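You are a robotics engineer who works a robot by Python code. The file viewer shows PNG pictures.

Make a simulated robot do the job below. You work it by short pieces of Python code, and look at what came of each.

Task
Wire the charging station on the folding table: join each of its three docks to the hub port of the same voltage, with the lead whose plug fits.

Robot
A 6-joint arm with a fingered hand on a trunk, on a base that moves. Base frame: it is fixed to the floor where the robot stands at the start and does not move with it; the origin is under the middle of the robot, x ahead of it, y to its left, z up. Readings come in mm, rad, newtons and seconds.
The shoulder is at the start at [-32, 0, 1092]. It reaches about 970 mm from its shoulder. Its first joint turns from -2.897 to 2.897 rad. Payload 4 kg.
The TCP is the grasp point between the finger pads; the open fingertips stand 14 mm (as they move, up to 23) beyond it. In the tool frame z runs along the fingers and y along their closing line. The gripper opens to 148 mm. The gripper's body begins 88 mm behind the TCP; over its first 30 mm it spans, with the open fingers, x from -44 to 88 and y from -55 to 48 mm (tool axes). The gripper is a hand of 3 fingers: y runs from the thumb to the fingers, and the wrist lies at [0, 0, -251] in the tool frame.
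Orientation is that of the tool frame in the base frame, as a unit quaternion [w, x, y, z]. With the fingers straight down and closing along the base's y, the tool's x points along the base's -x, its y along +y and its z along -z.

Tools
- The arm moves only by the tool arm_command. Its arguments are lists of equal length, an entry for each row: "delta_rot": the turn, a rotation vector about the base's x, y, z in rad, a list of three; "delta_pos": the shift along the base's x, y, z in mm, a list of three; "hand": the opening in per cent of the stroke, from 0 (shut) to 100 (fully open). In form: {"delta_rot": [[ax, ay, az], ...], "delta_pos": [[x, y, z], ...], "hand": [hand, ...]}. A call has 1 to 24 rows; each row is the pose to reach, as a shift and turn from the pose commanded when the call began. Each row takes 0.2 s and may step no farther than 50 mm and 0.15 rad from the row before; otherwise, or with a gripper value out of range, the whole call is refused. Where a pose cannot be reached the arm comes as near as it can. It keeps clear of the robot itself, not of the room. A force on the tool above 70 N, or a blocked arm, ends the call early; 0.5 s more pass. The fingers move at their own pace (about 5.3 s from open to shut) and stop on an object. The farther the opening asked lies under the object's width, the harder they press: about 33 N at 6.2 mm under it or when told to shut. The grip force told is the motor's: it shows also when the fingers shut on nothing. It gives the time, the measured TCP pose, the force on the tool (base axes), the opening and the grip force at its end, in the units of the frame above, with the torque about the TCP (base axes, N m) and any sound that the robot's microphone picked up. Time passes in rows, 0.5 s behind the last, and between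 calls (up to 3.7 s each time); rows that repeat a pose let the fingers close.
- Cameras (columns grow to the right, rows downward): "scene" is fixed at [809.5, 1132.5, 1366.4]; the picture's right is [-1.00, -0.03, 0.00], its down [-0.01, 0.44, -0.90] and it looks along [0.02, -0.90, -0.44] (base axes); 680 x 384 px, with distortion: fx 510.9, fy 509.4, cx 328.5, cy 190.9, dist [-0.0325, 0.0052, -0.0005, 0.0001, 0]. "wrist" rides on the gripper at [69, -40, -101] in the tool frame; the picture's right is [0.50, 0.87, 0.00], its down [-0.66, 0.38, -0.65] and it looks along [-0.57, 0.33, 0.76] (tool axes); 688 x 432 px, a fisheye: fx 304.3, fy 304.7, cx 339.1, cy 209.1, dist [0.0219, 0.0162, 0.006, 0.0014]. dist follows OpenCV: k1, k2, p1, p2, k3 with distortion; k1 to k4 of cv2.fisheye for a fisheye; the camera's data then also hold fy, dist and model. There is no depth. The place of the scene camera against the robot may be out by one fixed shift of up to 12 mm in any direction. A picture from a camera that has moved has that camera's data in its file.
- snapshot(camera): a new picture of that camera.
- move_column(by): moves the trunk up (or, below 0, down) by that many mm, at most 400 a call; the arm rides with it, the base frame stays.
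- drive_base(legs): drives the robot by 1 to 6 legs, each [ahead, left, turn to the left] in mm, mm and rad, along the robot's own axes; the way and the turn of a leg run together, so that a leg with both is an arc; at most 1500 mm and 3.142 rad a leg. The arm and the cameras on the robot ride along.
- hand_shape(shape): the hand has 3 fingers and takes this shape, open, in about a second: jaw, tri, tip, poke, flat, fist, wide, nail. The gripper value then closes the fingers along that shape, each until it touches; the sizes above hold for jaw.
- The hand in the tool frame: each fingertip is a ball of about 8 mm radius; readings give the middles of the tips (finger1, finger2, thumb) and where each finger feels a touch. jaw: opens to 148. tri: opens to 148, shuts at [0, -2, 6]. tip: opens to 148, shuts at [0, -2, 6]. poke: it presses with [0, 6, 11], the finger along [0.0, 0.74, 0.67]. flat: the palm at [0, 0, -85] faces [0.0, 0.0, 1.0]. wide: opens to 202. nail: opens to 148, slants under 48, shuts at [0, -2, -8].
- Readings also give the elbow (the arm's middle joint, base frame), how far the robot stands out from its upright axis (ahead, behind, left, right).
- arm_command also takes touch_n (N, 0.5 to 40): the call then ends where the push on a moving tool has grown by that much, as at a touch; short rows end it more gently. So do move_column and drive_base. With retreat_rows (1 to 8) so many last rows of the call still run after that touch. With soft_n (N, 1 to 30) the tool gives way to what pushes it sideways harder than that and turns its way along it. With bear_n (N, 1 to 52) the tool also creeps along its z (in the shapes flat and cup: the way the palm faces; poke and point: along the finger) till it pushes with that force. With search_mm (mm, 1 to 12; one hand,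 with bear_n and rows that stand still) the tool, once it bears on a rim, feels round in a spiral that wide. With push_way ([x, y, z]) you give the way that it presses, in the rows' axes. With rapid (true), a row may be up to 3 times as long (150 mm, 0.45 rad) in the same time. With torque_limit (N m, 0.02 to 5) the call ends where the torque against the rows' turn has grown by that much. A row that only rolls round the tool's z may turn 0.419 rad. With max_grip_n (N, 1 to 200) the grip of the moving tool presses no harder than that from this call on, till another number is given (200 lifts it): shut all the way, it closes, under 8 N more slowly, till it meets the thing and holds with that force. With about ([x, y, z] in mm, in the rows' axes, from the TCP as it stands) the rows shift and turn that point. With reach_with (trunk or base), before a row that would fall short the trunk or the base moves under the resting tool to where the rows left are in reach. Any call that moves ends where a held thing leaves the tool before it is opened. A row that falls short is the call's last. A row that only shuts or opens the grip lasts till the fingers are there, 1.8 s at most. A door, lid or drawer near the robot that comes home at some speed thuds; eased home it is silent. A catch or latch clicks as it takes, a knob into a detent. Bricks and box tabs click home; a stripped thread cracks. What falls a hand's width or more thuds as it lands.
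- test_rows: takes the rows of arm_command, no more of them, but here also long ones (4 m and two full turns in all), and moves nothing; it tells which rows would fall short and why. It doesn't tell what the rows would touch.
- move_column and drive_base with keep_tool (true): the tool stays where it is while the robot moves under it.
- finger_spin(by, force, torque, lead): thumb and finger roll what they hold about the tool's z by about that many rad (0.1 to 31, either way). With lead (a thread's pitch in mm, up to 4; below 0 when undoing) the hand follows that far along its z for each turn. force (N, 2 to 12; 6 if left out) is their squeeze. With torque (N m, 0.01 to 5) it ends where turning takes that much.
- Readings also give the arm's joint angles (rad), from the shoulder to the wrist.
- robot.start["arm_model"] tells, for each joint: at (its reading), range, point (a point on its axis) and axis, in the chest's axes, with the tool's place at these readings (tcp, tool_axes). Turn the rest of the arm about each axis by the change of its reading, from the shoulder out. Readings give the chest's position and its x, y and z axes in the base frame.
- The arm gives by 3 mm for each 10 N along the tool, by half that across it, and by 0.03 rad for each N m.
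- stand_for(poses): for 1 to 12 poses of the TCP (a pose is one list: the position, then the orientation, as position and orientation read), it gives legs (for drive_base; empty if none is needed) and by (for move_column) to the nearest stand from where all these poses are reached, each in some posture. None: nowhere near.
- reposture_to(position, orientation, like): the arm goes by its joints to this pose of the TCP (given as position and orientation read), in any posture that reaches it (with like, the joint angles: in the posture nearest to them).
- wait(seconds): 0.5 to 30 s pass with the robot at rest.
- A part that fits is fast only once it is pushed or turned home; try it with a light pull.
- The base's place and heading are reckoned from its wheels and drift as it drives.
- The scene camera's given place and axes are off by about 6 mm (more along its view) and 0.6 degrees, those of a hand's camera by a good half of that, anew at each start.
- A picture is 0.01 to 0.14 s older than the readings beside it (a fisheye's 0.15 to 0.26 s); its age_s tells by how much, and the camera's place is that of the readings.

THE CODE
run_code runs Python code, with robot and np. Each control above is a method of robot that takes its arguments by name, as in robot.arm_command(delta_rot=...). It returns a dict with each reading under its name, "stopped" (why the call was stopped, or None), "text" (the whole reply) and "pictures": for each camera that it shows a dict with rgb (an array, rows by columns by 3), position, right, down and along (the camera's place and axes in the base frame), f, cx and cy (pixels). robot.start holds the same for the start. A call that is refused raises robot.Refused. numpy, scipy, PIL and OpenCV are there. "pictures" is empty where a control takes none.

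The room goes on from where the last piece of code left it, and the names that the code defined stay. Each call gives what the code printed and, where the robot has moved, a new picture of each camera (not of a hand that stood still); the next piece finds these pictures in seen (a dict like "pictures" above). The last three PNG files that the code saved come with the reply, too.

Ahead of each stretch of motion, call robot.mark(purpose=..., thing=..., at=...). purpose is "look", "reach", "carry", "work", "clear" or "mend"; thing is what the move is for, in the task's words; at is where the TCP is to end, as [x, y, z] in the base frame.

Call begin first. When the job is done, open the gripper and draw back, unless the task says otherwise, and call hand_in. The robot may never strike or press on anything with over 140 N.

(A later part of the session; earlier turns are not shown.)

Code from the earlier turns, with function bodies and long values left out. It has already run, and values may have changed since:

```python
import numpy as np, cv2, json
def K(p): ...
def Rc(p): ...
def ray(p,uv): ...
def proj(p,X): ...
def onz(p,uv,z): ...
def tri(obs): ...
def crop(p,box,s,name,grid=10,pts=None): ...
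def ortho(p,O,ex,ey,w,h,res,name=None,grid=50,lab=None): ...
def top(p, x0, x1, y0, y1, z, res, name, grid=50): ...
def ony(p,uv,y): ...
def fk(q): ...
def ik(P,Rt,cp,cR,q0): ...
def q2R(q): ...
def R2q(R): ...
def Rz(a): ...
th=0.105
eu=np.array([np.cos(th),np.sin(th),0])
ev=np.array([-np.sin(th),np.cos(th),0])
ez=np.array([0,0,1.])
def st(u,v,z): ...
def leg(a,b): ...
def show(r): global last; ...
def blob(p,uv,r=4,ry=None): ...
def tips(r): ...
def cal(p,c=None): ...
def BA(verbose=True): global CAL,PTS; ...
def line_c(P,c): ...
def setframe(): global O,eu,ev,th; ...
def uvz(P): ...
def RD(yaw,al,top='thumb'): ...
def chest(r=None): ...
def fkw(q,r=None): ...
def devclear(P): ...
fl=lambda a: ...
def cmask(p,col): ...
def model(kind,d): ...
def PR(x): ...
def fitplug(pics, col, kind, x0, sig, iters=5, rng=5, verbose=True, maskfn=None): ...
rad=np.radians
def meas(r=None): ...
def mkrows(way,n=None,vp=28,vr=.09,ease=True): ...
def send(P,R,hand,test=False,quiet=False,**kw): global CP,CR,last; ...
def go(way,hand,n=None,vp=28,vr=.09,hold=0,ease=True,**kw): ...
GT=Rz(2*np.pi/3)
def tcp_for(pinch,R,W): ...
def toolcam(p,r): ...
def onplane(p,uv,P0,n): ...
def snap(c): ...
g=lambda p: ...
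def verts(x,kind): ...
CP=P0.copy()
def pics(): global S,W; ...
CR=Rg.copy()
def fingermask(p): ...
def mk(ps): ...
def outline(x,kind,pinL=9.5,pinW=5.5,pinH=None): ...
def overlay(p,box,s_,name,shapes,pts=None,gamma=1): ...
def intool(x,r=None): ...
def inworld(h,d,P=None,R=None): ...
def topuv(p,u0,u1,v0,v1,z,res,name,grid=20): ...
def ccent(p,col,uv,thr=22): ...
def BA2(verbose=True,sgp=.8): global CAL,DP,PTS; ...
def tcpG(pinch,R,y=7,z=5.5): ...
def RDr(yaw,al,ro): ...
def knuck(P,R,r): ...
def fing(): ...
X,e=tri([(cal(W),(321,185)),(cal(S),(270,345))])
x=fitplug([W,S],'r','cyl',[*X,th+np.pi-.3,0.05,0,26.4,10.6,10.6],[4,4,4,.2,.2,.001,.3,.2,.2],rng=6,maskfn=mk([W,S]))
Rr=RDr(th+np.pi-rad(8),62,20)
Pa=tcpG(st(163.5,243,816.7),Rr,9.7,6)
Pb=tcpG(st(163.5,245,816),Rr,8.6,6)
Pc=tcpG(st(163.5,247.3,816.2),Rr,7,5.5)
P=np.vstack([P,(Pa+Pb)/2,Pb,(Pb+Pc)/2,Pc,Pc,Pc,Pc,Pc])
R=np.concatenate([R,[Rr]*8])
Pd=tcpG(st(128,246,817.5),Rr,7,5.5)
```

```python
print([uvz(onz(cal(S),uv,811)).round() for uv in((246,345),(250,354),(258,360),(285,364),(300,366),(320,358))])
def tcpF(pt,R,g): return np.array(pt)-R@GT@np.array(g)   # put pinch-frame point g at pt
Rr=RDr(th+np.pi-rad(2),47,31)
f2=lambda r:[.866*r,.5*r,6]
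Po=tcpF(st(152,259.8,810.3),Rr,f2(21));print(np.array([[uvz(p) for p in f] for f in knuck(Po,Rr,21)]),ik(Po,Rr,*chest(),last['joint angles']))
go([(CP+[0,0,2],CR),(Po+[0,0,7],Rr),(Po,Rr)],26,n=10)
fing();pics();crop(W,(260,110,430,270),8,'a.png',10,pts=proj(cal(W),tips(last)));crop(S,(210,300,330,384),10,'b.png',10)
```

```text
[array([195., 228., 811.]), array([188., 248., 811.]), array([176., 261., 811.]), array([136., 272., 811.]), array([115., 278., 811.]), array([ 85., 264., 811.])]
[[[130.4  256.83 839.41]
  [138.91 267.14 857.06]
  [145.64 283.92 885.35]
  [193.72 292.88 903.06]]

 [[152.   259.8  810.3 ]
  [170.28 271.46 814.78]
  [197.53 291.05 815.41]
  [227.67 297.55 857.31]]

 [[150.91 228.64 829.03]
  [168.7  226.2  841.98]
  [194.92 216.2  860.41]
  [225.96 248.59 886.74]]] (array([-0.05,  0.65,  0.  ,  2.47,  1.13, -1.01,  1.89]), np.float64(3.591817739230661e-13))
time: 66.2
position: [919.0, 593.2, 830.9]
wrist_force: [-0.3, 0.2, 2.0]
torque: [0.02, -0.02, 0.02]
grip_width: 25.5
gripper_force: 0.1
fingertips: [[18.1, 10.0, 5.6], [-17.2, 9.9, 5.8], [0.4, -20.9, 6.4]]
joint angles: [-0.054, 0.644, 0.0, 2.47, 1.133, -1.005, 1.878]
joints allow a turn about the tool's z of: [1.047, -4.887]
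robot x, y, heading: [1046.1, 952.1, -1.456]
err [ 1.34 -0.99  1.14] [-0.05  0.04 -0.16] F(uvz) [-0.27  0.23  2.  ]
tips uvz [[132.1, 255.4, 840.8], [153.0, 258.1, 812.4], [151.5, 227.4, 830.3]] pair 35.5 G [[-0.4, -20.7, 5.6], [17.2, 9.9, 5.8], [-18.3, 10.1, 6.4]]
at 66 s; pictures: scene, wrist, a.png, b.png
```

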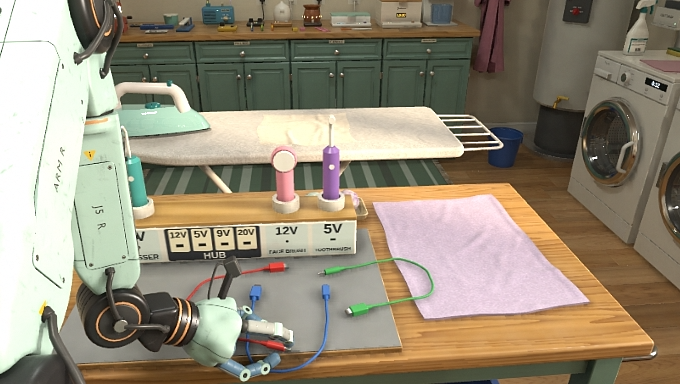

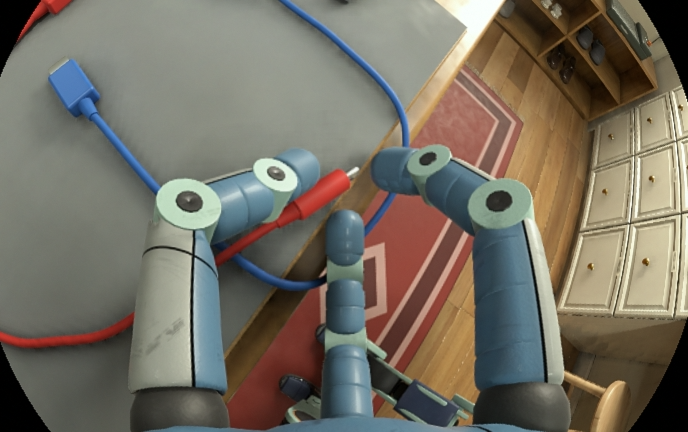

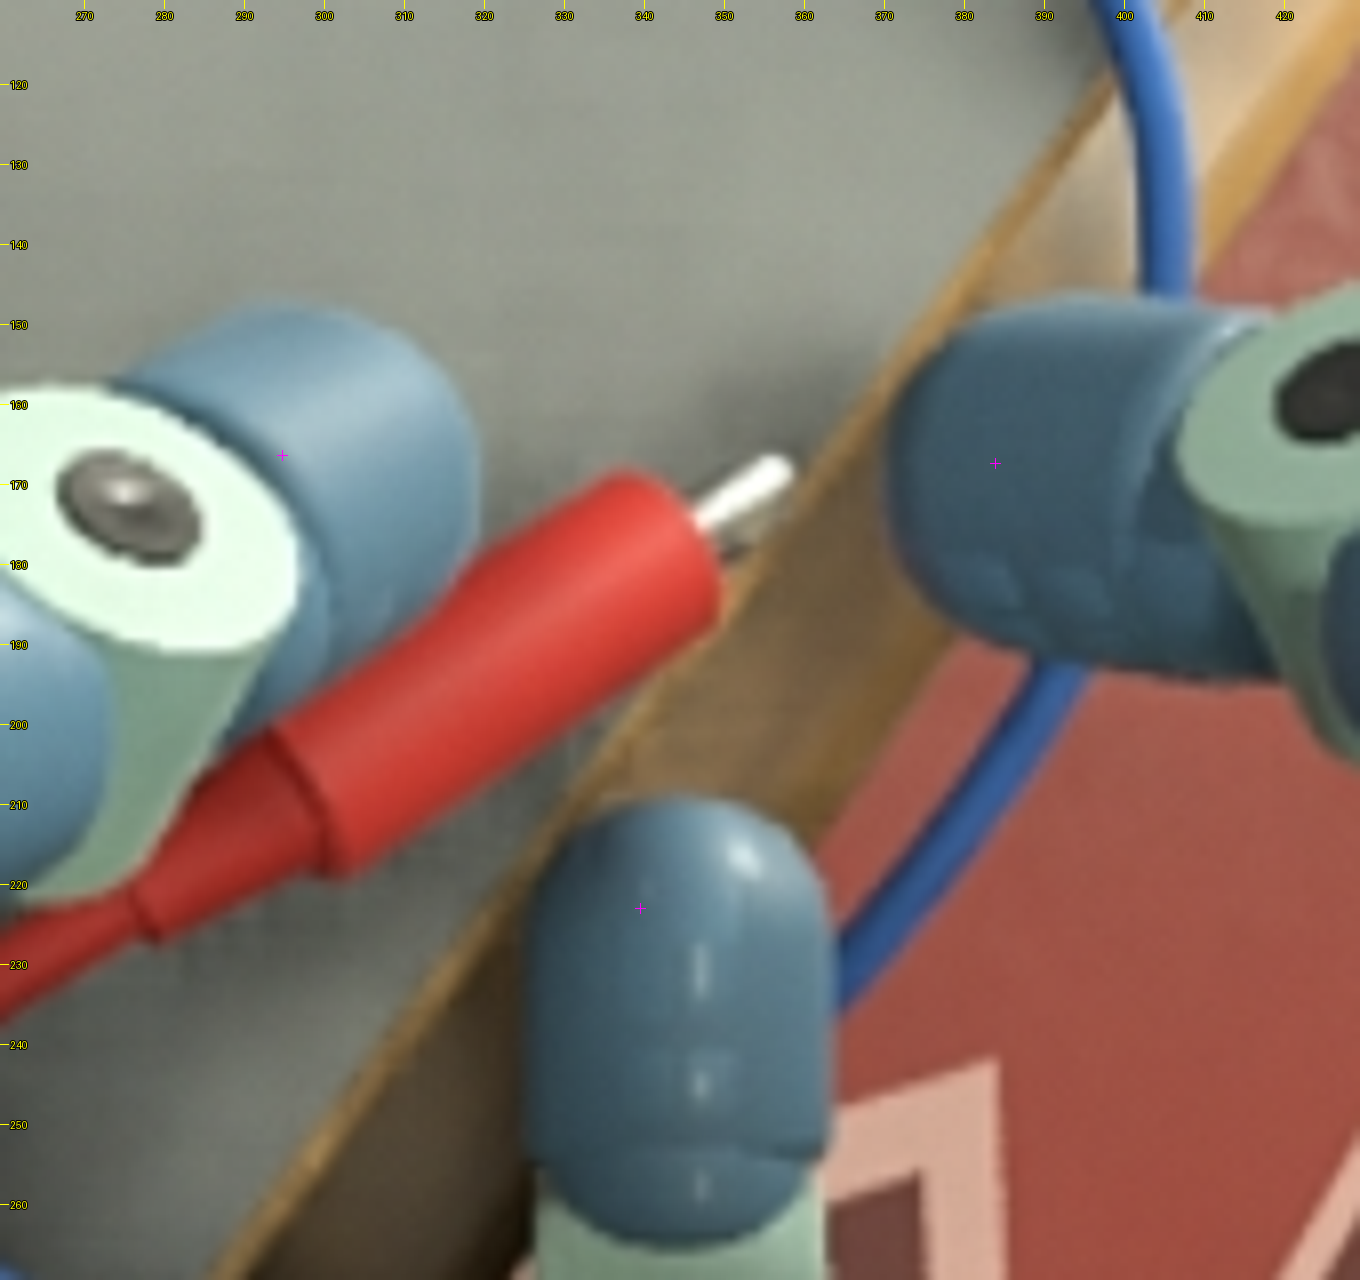

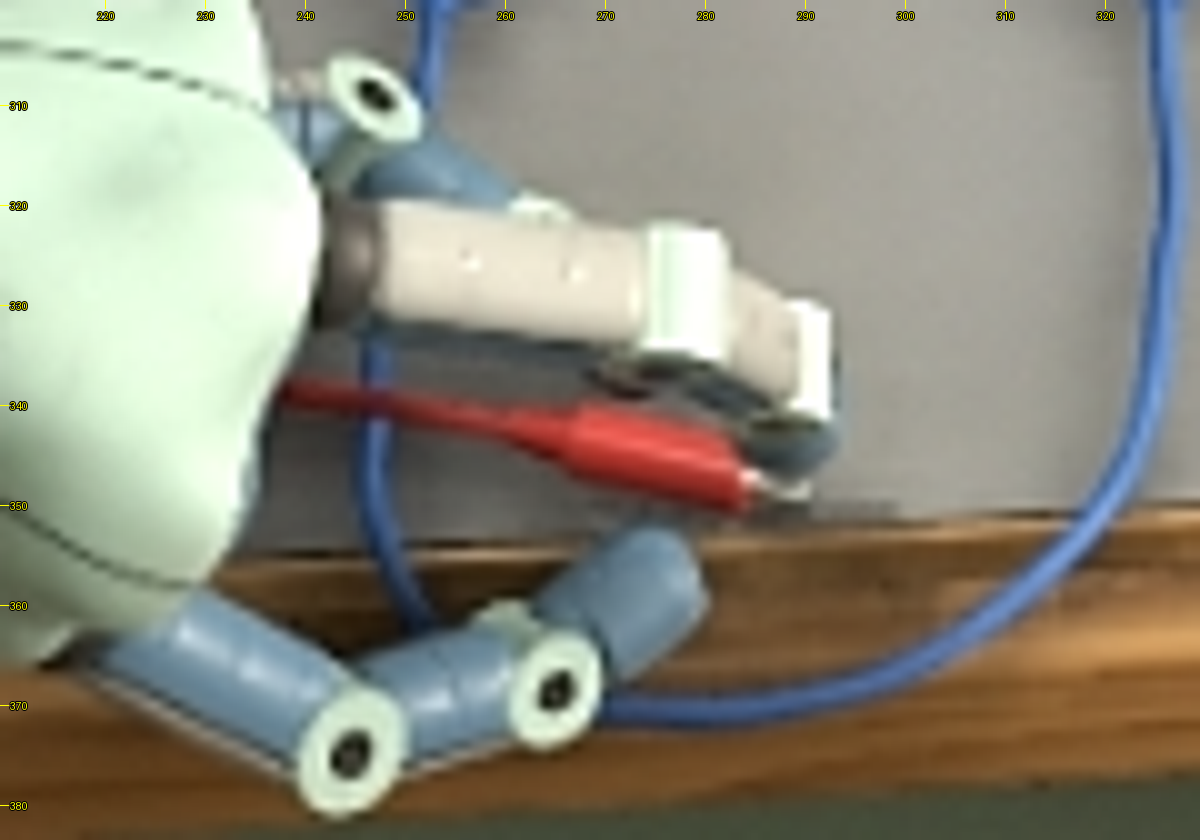

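```python
X,e=tri([(cal(W),(319,193)),(cal(S),(275,345.5))]);print(uvz(X),e)
x=fitplug([W,S],'r','cyl',[*X,th+np.pi-.3,0.05,0,26.4,10.6,10.6],[4,4,4,.2,.2,.001,.3,.2,.2],rng=6,maskfn=mk([W,S]));print(uvz(x[:3]),np.degrees(x[3]-th))
print('edge',[uvz(onz(cal(W),uv,813.3)) for uv in((370,156),(330,210),(290,262))])
```

```text
[150.53 242.03 819.77] [0.2, 0.2]
r cyl [920.05 586.3  820.77] ypr [169.67   6.56   0.  ] dims [26.26 10.44 10.6 ] n [58, 26] rms 0.56 sd [0.18 0.05 0.28] [0.31 1.8  0.06]
[150.34 242.27 820.77] 162.89088098149924
edge [array([115.92, 250.79, 813.3 ]), array([151.18, 250.84, 813.3 ]), array([180.97, 250.29, 813.3 ])]
at 66 s; pictures: none, as the robot has not moved
```

```python
Rr=RDr(th+np.pi-rad(4),48,31)
rs=[20,19,18,17,16,15,14.3,13.8,13.6,13.6,13.6,13.6]
P=np.array([tcpF(st(153+min(i,4)*.7,259.8,810.6),Rr,f2(r_)) for i,r_ in enumerate(rs)])
send(P,np.array([Rr]*len(P)),[26,22,22,18,18,14.5,14.5,2,2,2,2,2],max_grip_n=6)
fing();pics();crop(W,(260,110,430,270),8,'a.png',10,pts=proj(cal(W),tips(last)));crop(S,(210,300,330,384),10,'b.png',10)
```

```text
time: 69.3
position: [925.0, 597.2, 828.3]
wrist_force: [0.2, -1.9, 11.1]
mean force: [-0.1, -2.02, 11.03]
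torque: [-0.12, 0.0, 0.0]
grip_width: 11.5
gripper_force: 5.9
fingertips: [[5.7, 2.6, 2.5], [-8.3, 6.6, 3.9], [0.0, -11.2, 3.0]]
touch: [-, [-6.9, 0.4, 10.3], [-4.8, -8.2, 6.0]]
joint angles: [-0.093, 0.667, 0.0, 2.45, 1.213, -1.018, 1.88]
joints allow a turn about the tool's z of: [1.047, -4.887]
robot x, y, heading: [1046.1, 952.1, -1.456]
err [ 1.42 -1.73  3.86] [-0.35 -0.1   0.05] F(uvz) [-0.03 -1.91 11.1 ]
tips uvz [[150.6, 253.9, 831.1], [156.6, 258.1, 818.5], [157.3, 240.9, 828.1]] pair 19.7 G [[-0.6, -6.2, 2.5], [9.9, 3.9, 3.9], [-9.7, 5.6, 3.0]]
touch [None, [152.6, 250.2, 816.8], [157.0, 243.2, 822.1]]
at 69 s; pictures: scene, wrist, a.png, b.png
```

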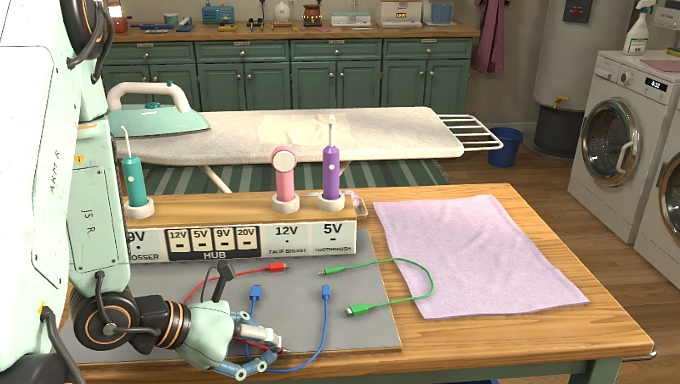

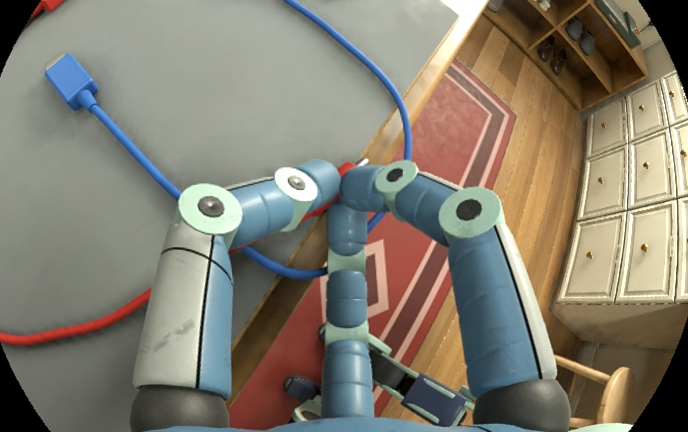

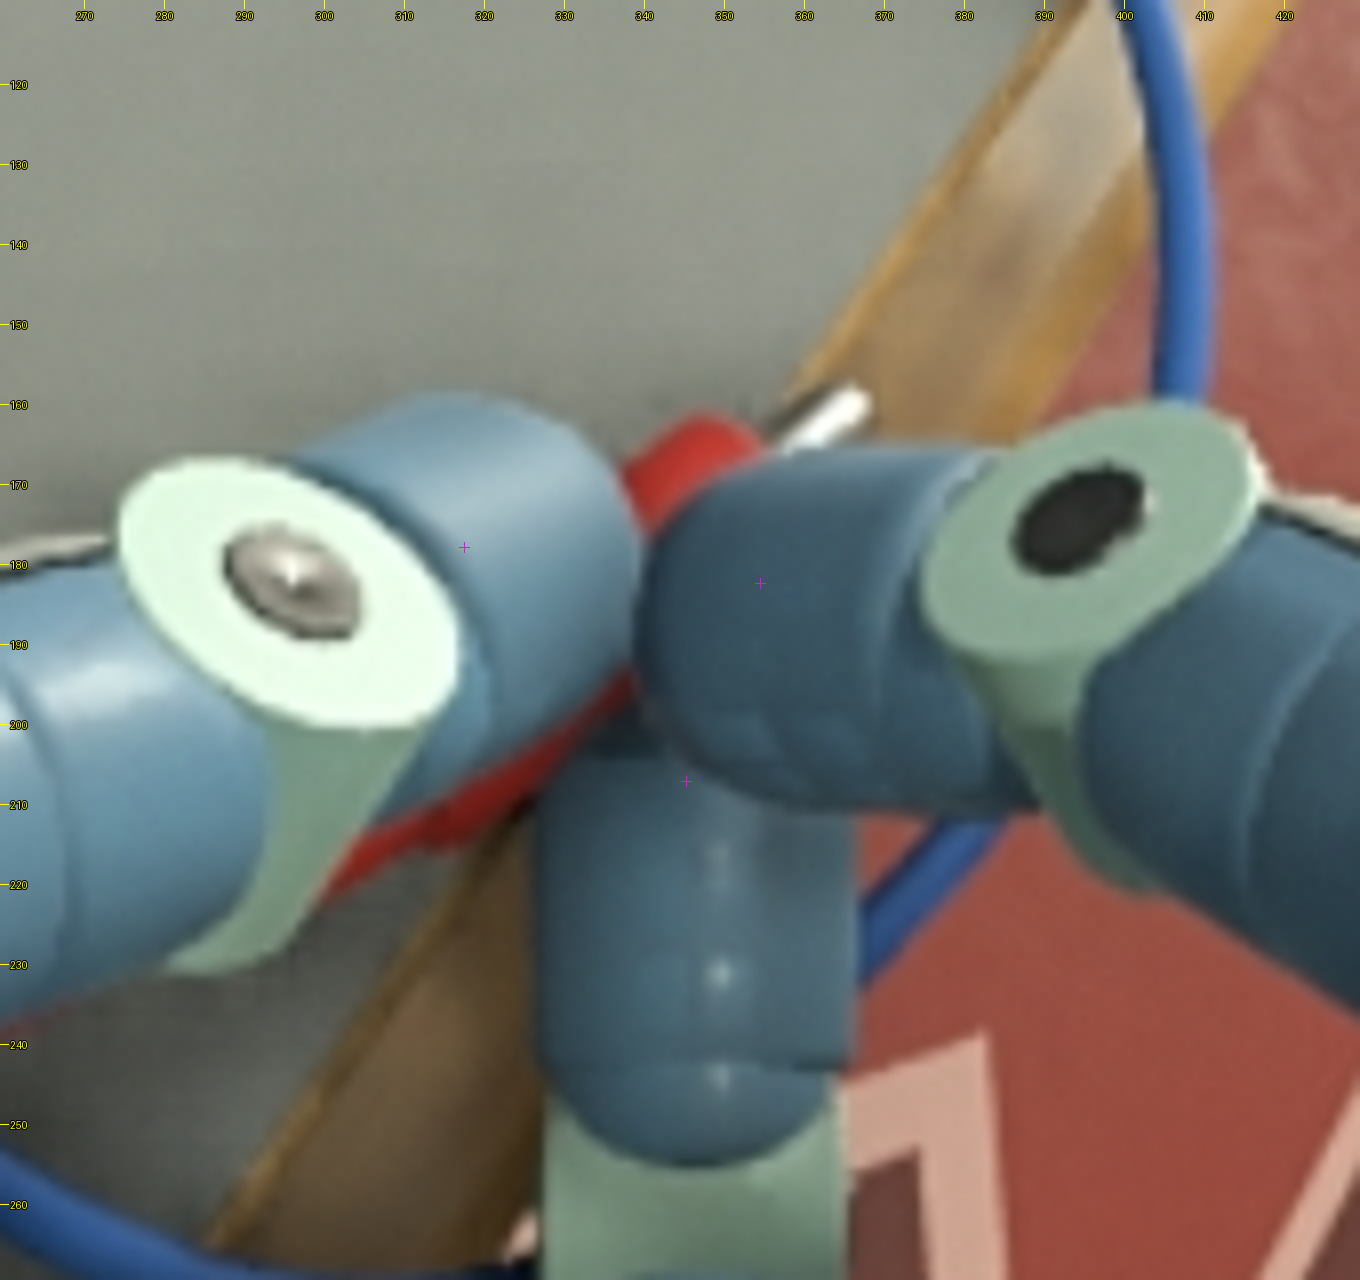

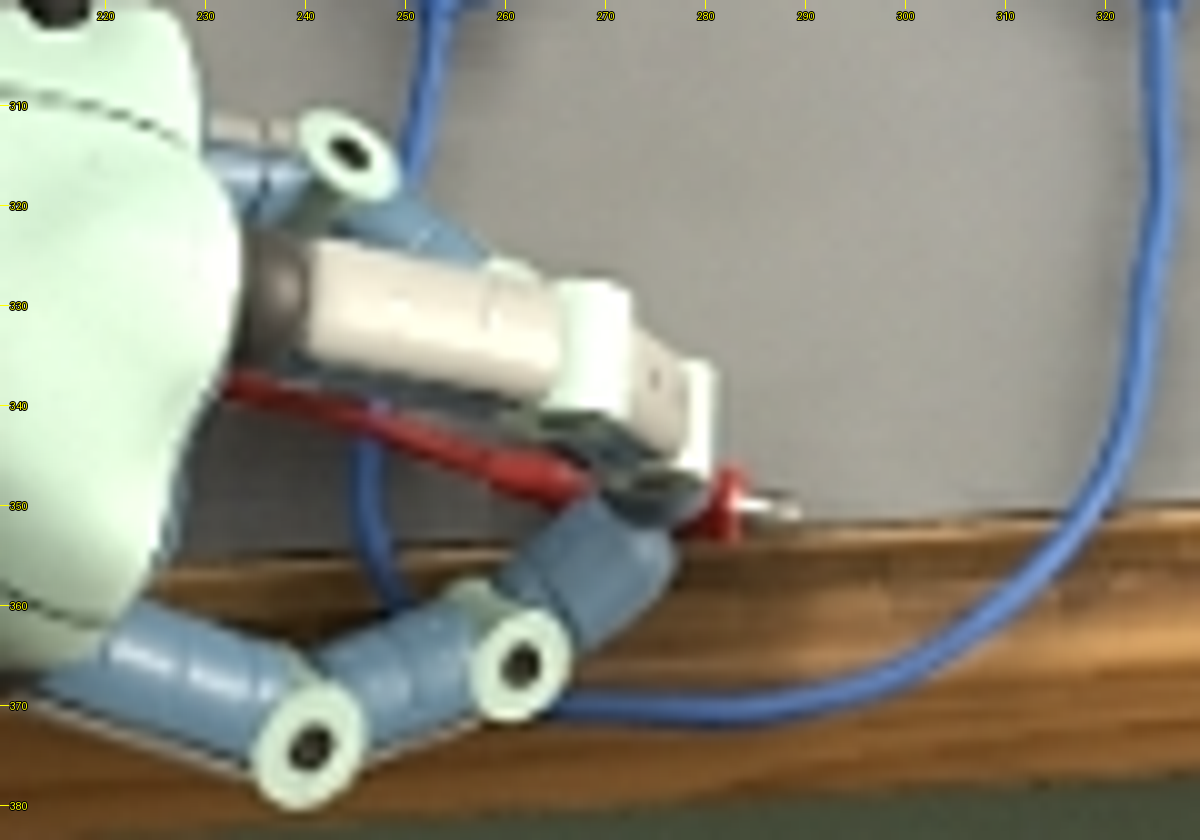

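```python
def edgepose(r_,u=156,zt=822.8,zo=812.3,al=55,yo=-3,vo=260):
    R=RDr(th+np.pi+rad(yo),al,np.degrees(np.arcsin((zt-zo)/(1.732*r_))));return tcpF(st(u,vo,zo),R,f2(r_)),R
P,R=mkrows([(CP+[0,0,5],CR),edgepose(21)],n=8)
send(P,R,26);fing()
rs=[20,19,18,17,16.3,16.3];E=[edgepose(r_) for r_ in rs]
send(np.array([e[0] for e in E]),np.array([e[1] for e in E]),[26,22.9,19.8,19.8,16.6,16.6])
fing();pics();crop(W,(260,110,430,270),8,'a.png',10,pts=proj(cal(W),tips(last)));crop(S,(210,300,330,384),10,'b.png',10)
x=fitplug([W,S],'r','cyl',[*st(152,247.5,820),th+np.pi-.3,0.05,0,26.4,10.6,10.6],[4,4,4,.2,.2,.001,.3,.2,.2],rng=6,maskfn=mk([W,S]));print(uvz(x[:3]),np.degrees(x[3]-th))
```

```text
time: 71.3
position: [923.5, 590.9, 830.6]
wrist_force: [-0.1, 0.6, 0.6]
torque: [0.02, 0.01, 0.02]
grip_width: 26.8
gripper_force: 0.2
fingertips: [[18.5, 10.6, 6.4], [-19.0, 10.5, 6.4], [0.1, -21.1, 6.2]]
joint angles: [-0.117, 0.688, 0.0, 2.293, 1.539, -1.009, 1.395]
joints allow a turn about the tool's z of: [1.571, -4.363]
robot x, y, heading: [1046.1, 952.1, -1.456]
err [0.11 0.3  1.52] [ 0.08 -0.    0.04] F(uvz) [-0.03  0.61  0.6 ]
tips uvz [[137.1, 251.2, 843.8], [156.2, 260.5, 812.9], [154.1, 225.4, 824.3]] pair 36.9 G [[-0.1, -21.3, 6.4], [18.6, 11.2, 6.4], [-18.3, 10.5, 6.2]]
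time: 72.9
position: [923.7, 593.9, 827.4]
wrist_force: [-0.1, 0.4, -0.1]
torque: [0.01, -0.02, -0.01]
grip_width: 18.0
gripper_force: 6.3
fingertips: [[8.3, 4.1, 1.5], [-10.7, 6.6, 4.2], [0.1, -12.9, 3.4]]
touch: [-, [-8.3, 1.9, 5.4], [-2.7, -8.2, 2.1]]
joint angles: [-0.131, 0.702, 0.0, 2.33, 1.47, -1.035, 1.55]
joints allow a turn about the tool's z of: [1.396, -4.538]
robot x, y, heading: [1046.1, 952.1, -1.456]
err [-0.73 -1.38  0.46] [0.31 0.13 0.18] F(uvz) [-0.05  0.41 -0.1 ]
tips uvz [[148.4, 251.6, 833.9], [155.2, 257.0, 816.6], [155.1, 236.3, 824.9]] pair 22.3 G [[-0.6, -9.2, 1.5], [11.1, 6.0, 4.2], [-11.2, 6.4, 3.4]]
touch [None, [154.1, 251.8, 817.6], [156.4, 241.6, 823.5]]
r cyl [921.81 592.67 821.52] ypr [172.36   5.19  -0.  ] dims [26.42 10.62 10.6 ] n [12, 5] rms 0.40 sd [0.56 0.26 1.  ] [1.02 3.17 0.06]
[152.84 248.38 821.52] 165.5822491064493
at 73 s; pictures: scene, wrist, a.png, b.png
```

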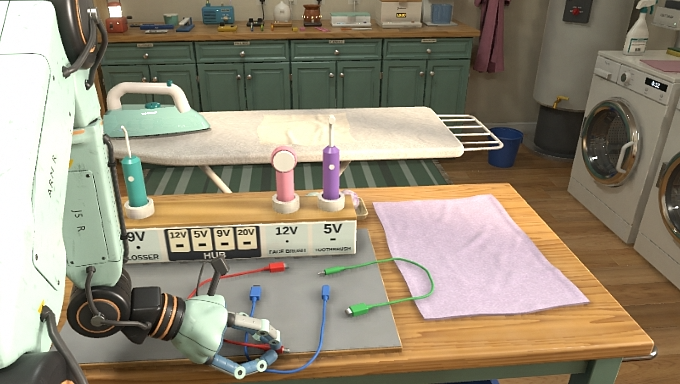

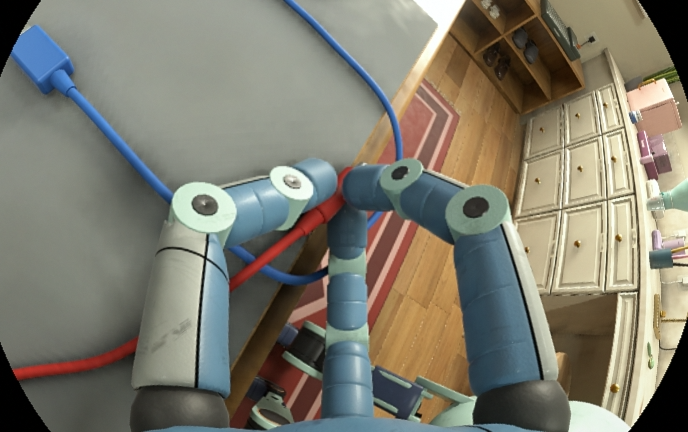

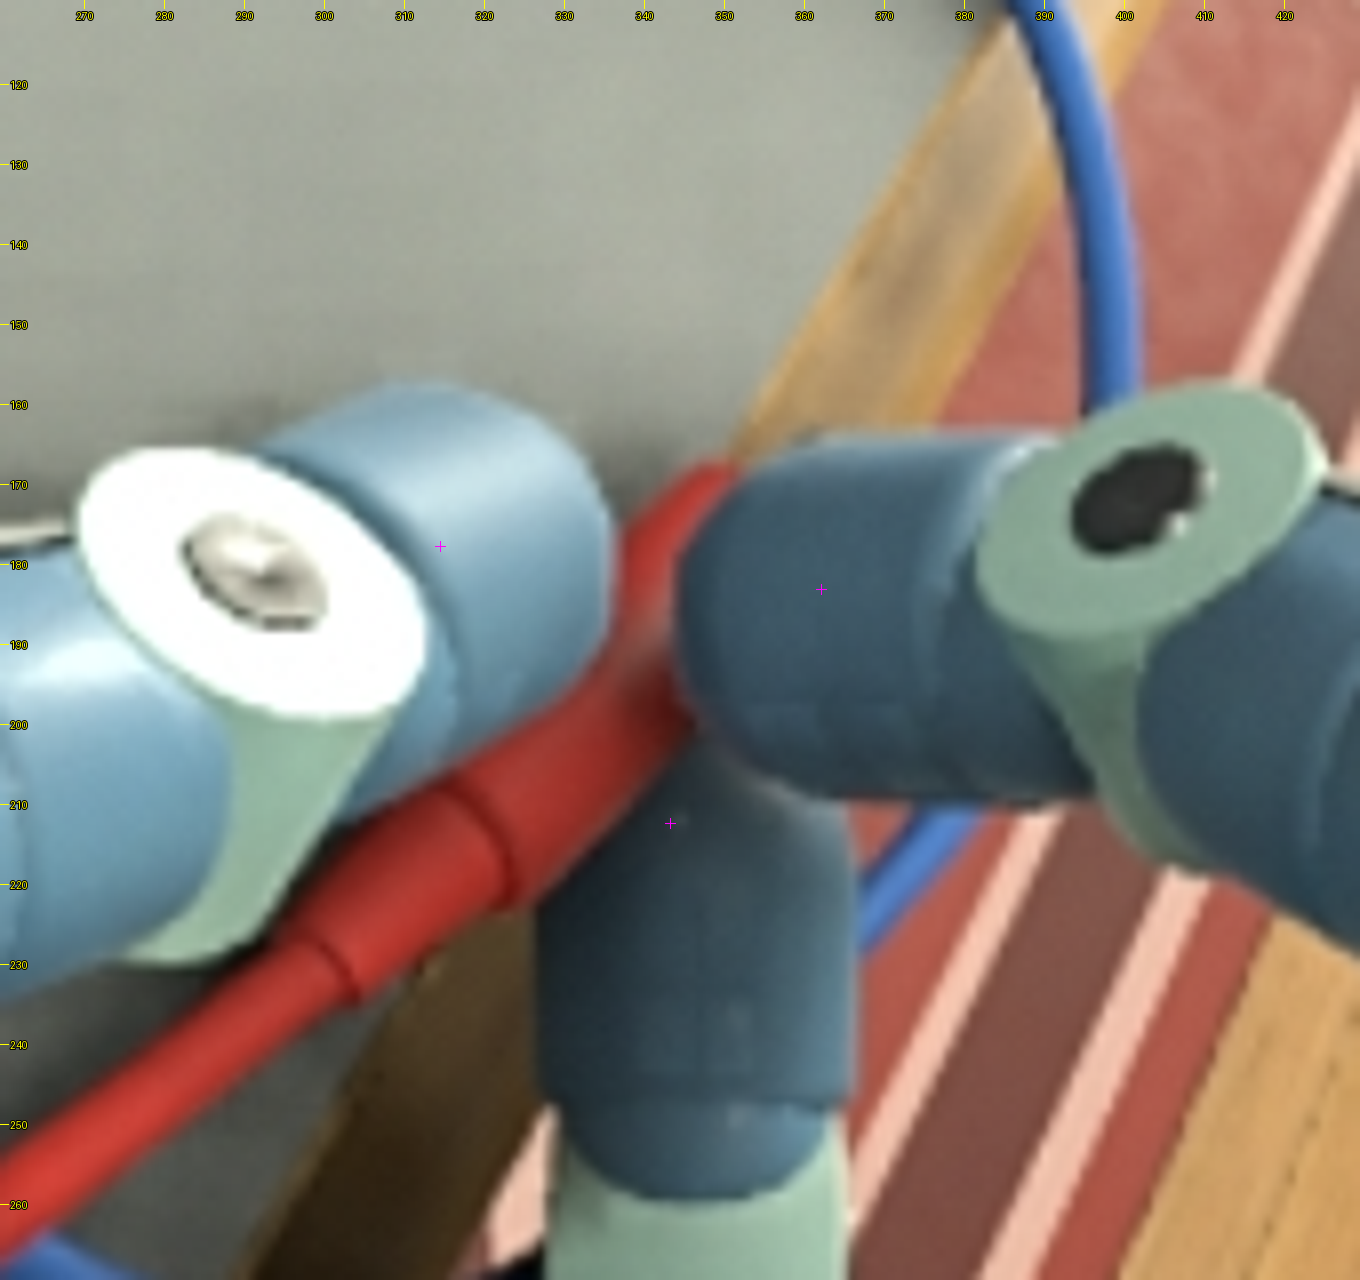

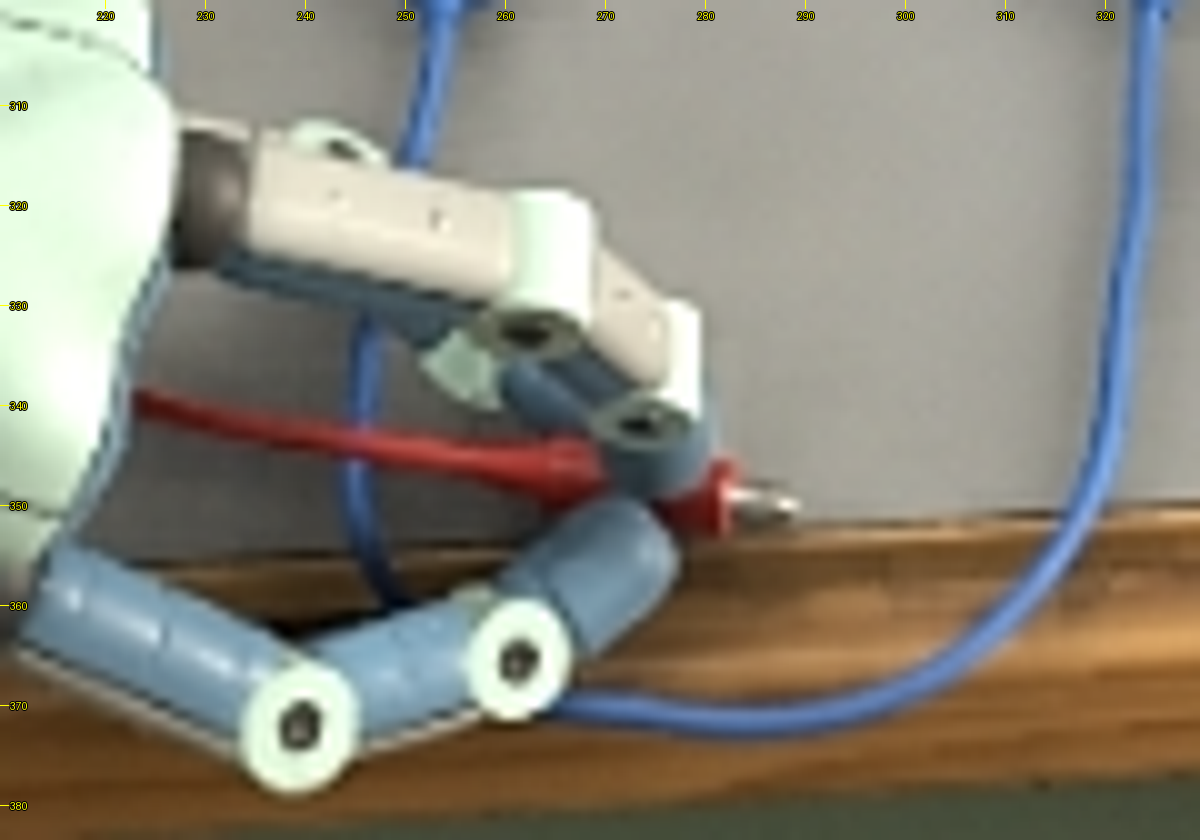

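```python
robot.mark(purpose='carry',thing='red lead, round plug, to the 9V dock',at=fl(st(405,25,862)))
Wa=W
go([(CP+8*ez,CR),(CP+14*ez-15*ev+5*eu,RDr(th+np.pi-rad(3),57,12))],12.5,n=7)
fing();pics();crop(W,(260,110,430,270),8,'a.png',10,pts=proj(cal(W),tips(last)));crop(S,(210,290,330,384),10,'b.png',10)
```

```text
time: 75.0
position: [929.8, 580.8, 842.0]
wrist_force: [0.5, -0.2, -0.3]
torque: [0.01, 0.0, 0.01]
grip_width: 14.0
gripper_force: 6.9
fingertips: [[5.6, 3.2, 3.4], [-10.1, 8.0, 4.4], [0.1, -11.6, 3.4]]
touch: [[1.2, 1.6, 8.5], [-7.4, 2.2, 5.0], [-3.6, -6.6, 3.5]]
joint angles: [-0.14, 0.677, 0.0, 2.222, 1.681, -1.04, 1.196]
joints allow a turn about the tool's z of: [1.745, -4.189]
robot x, y, heading: [1046.1, 952.1, -1.456]
err [-1.37 -0.17  1.06] [-0.11  0.08 -0.1 ] F(uvz) [ 0.47 -0.26 -0.3 ]
tips uvz [[153.1, 236.7, 845.5], [158.8, 246.1, 833.3], [159.0, 224.4, 837.6]] pair 22.1 G [[-0.0, -6.4, 3.4], [12.0, 4.7, 4.4], [-10.1, 5.7, 3.4]]
touch [[151.3, 236.2, 838.8], [158.3, 239.7, 833.8], [159.6, 230.3, 835.7]]
at 75 s; pictures: scene, wrist, a.png, b.png
```

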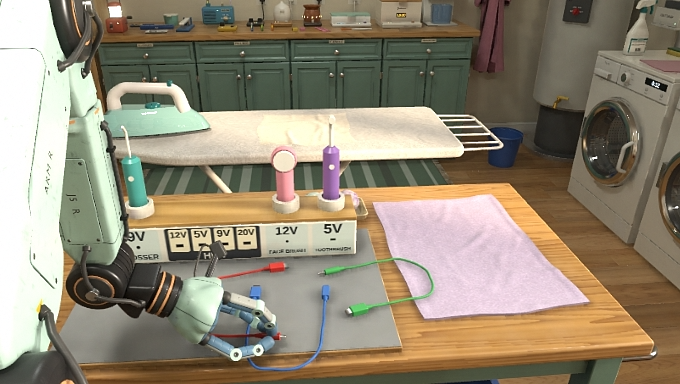

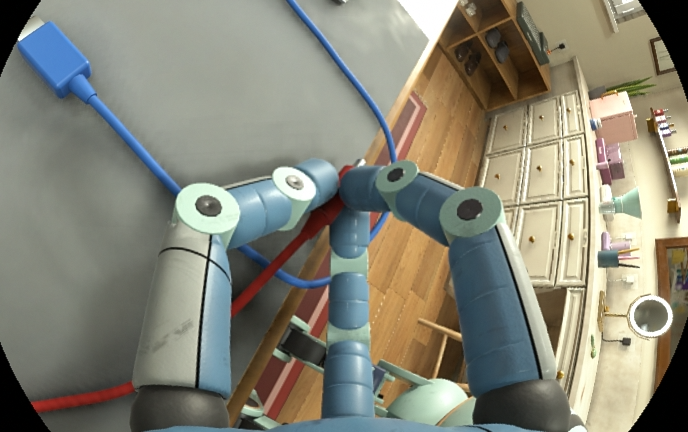

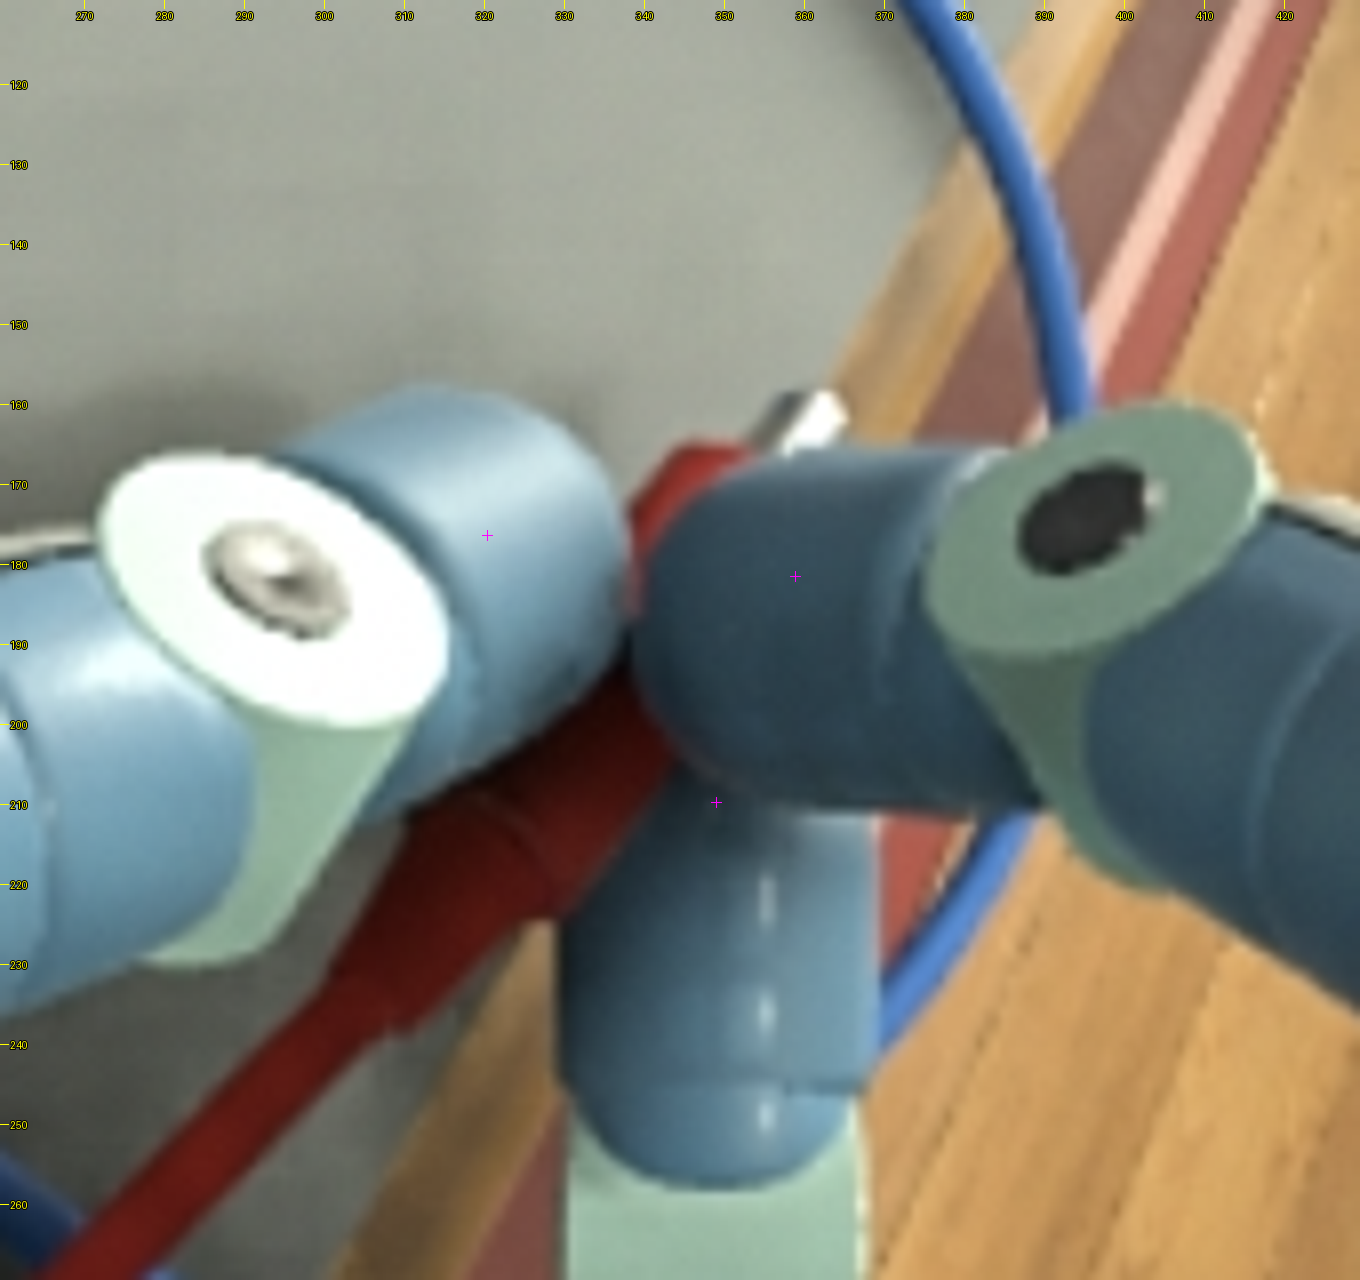

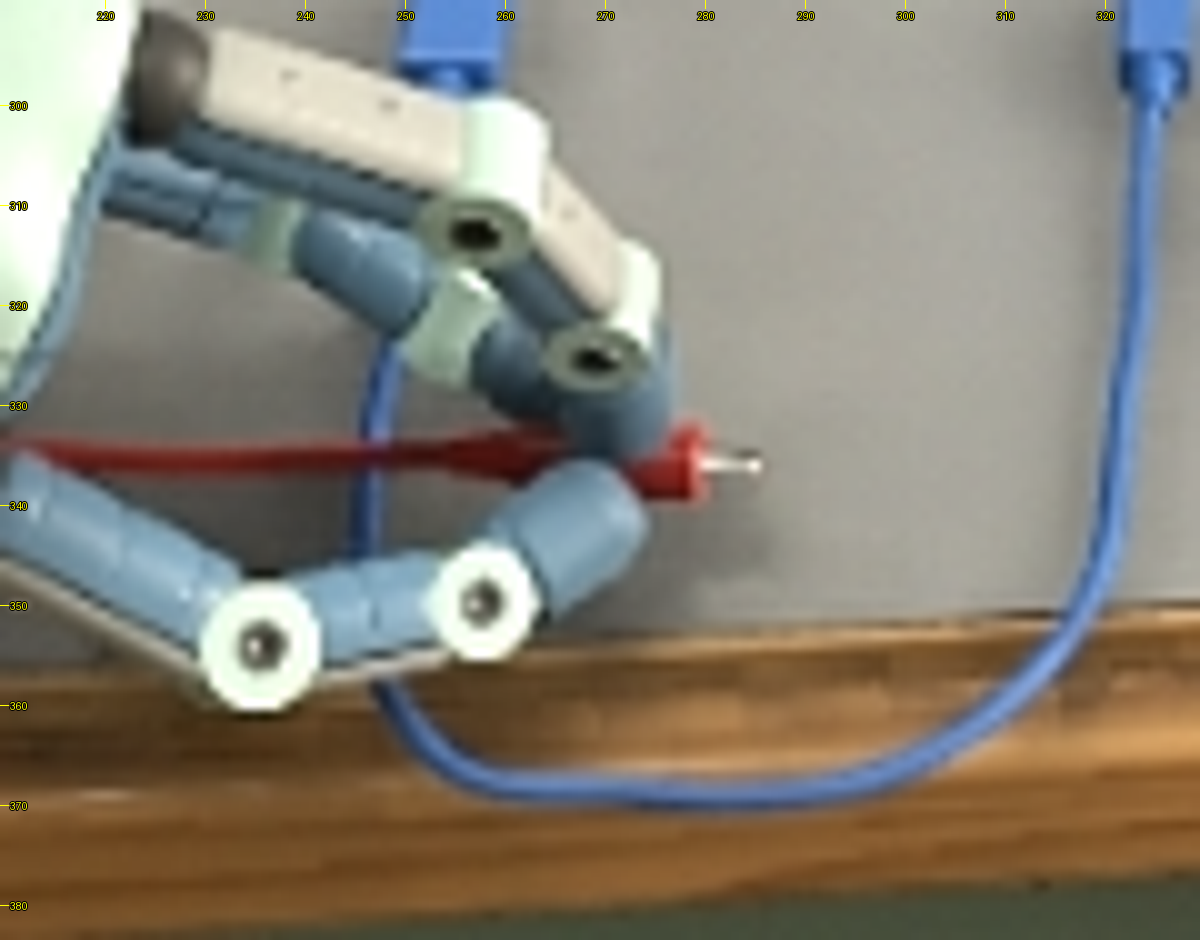

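```python
Wb,Sb=W,S
go([(st(270,232,841),RDr(th+np.pi,58,4))],12.5,n=11)
fing();pics();crop(W,(260,110,430,270),8,'a.png',10,pts=proj(cal(W),tips(last)));crop(S,(130,290,250,384),10,'b.png',10)
```

```text
time: 77.6
position: [1040.1, 592.1, 841.9]
wrist_force: [0.0, 0.8, -0.3]
torque: [0.01, 0.0, -0.02]
grip_width: 14.0
gripper_force: 6.1
fingertips: [[5.6, 3.2, 3.4], [-10.1, 8.0, 4.4], [0.1, -11.6, 3.4]]
touch: [[0.5, 1.3, 8.6], [-7.2, 2.4, 4.7], [-2.7, -7.2, 3.7]]
joint angles: [-0.394, 0.717, 0.0, 2.091, 1.995, -1.138, 0.958]
joints allow a turn about the tool's z of: [1.92, -3.84]
robot x, y, heading: [1046.1, 952.1, -1.456]
err [0.01 1.88 0.9 ] [-0.04 -0.11 -0.22] F(uvz) [ 0.09  0.79 -0.3 ]
tips uvz [[263.9, 234.1, 845.5], [269.1, 245.4, 834.7], [270.3, 223.3, 836.0]] pair 22.1 G [[-0.0, -6.4, 3.4], [12.0, 4.7, 4.4], [-10.1, 5.7, 3.4]]
touch [[262.4, 234.5, 838.2], [269.0, 239.1, 834.8], [270.2, 228.5, 835.3]]
at 78 s; pictures: scene, wrist, a.png, b.png
```

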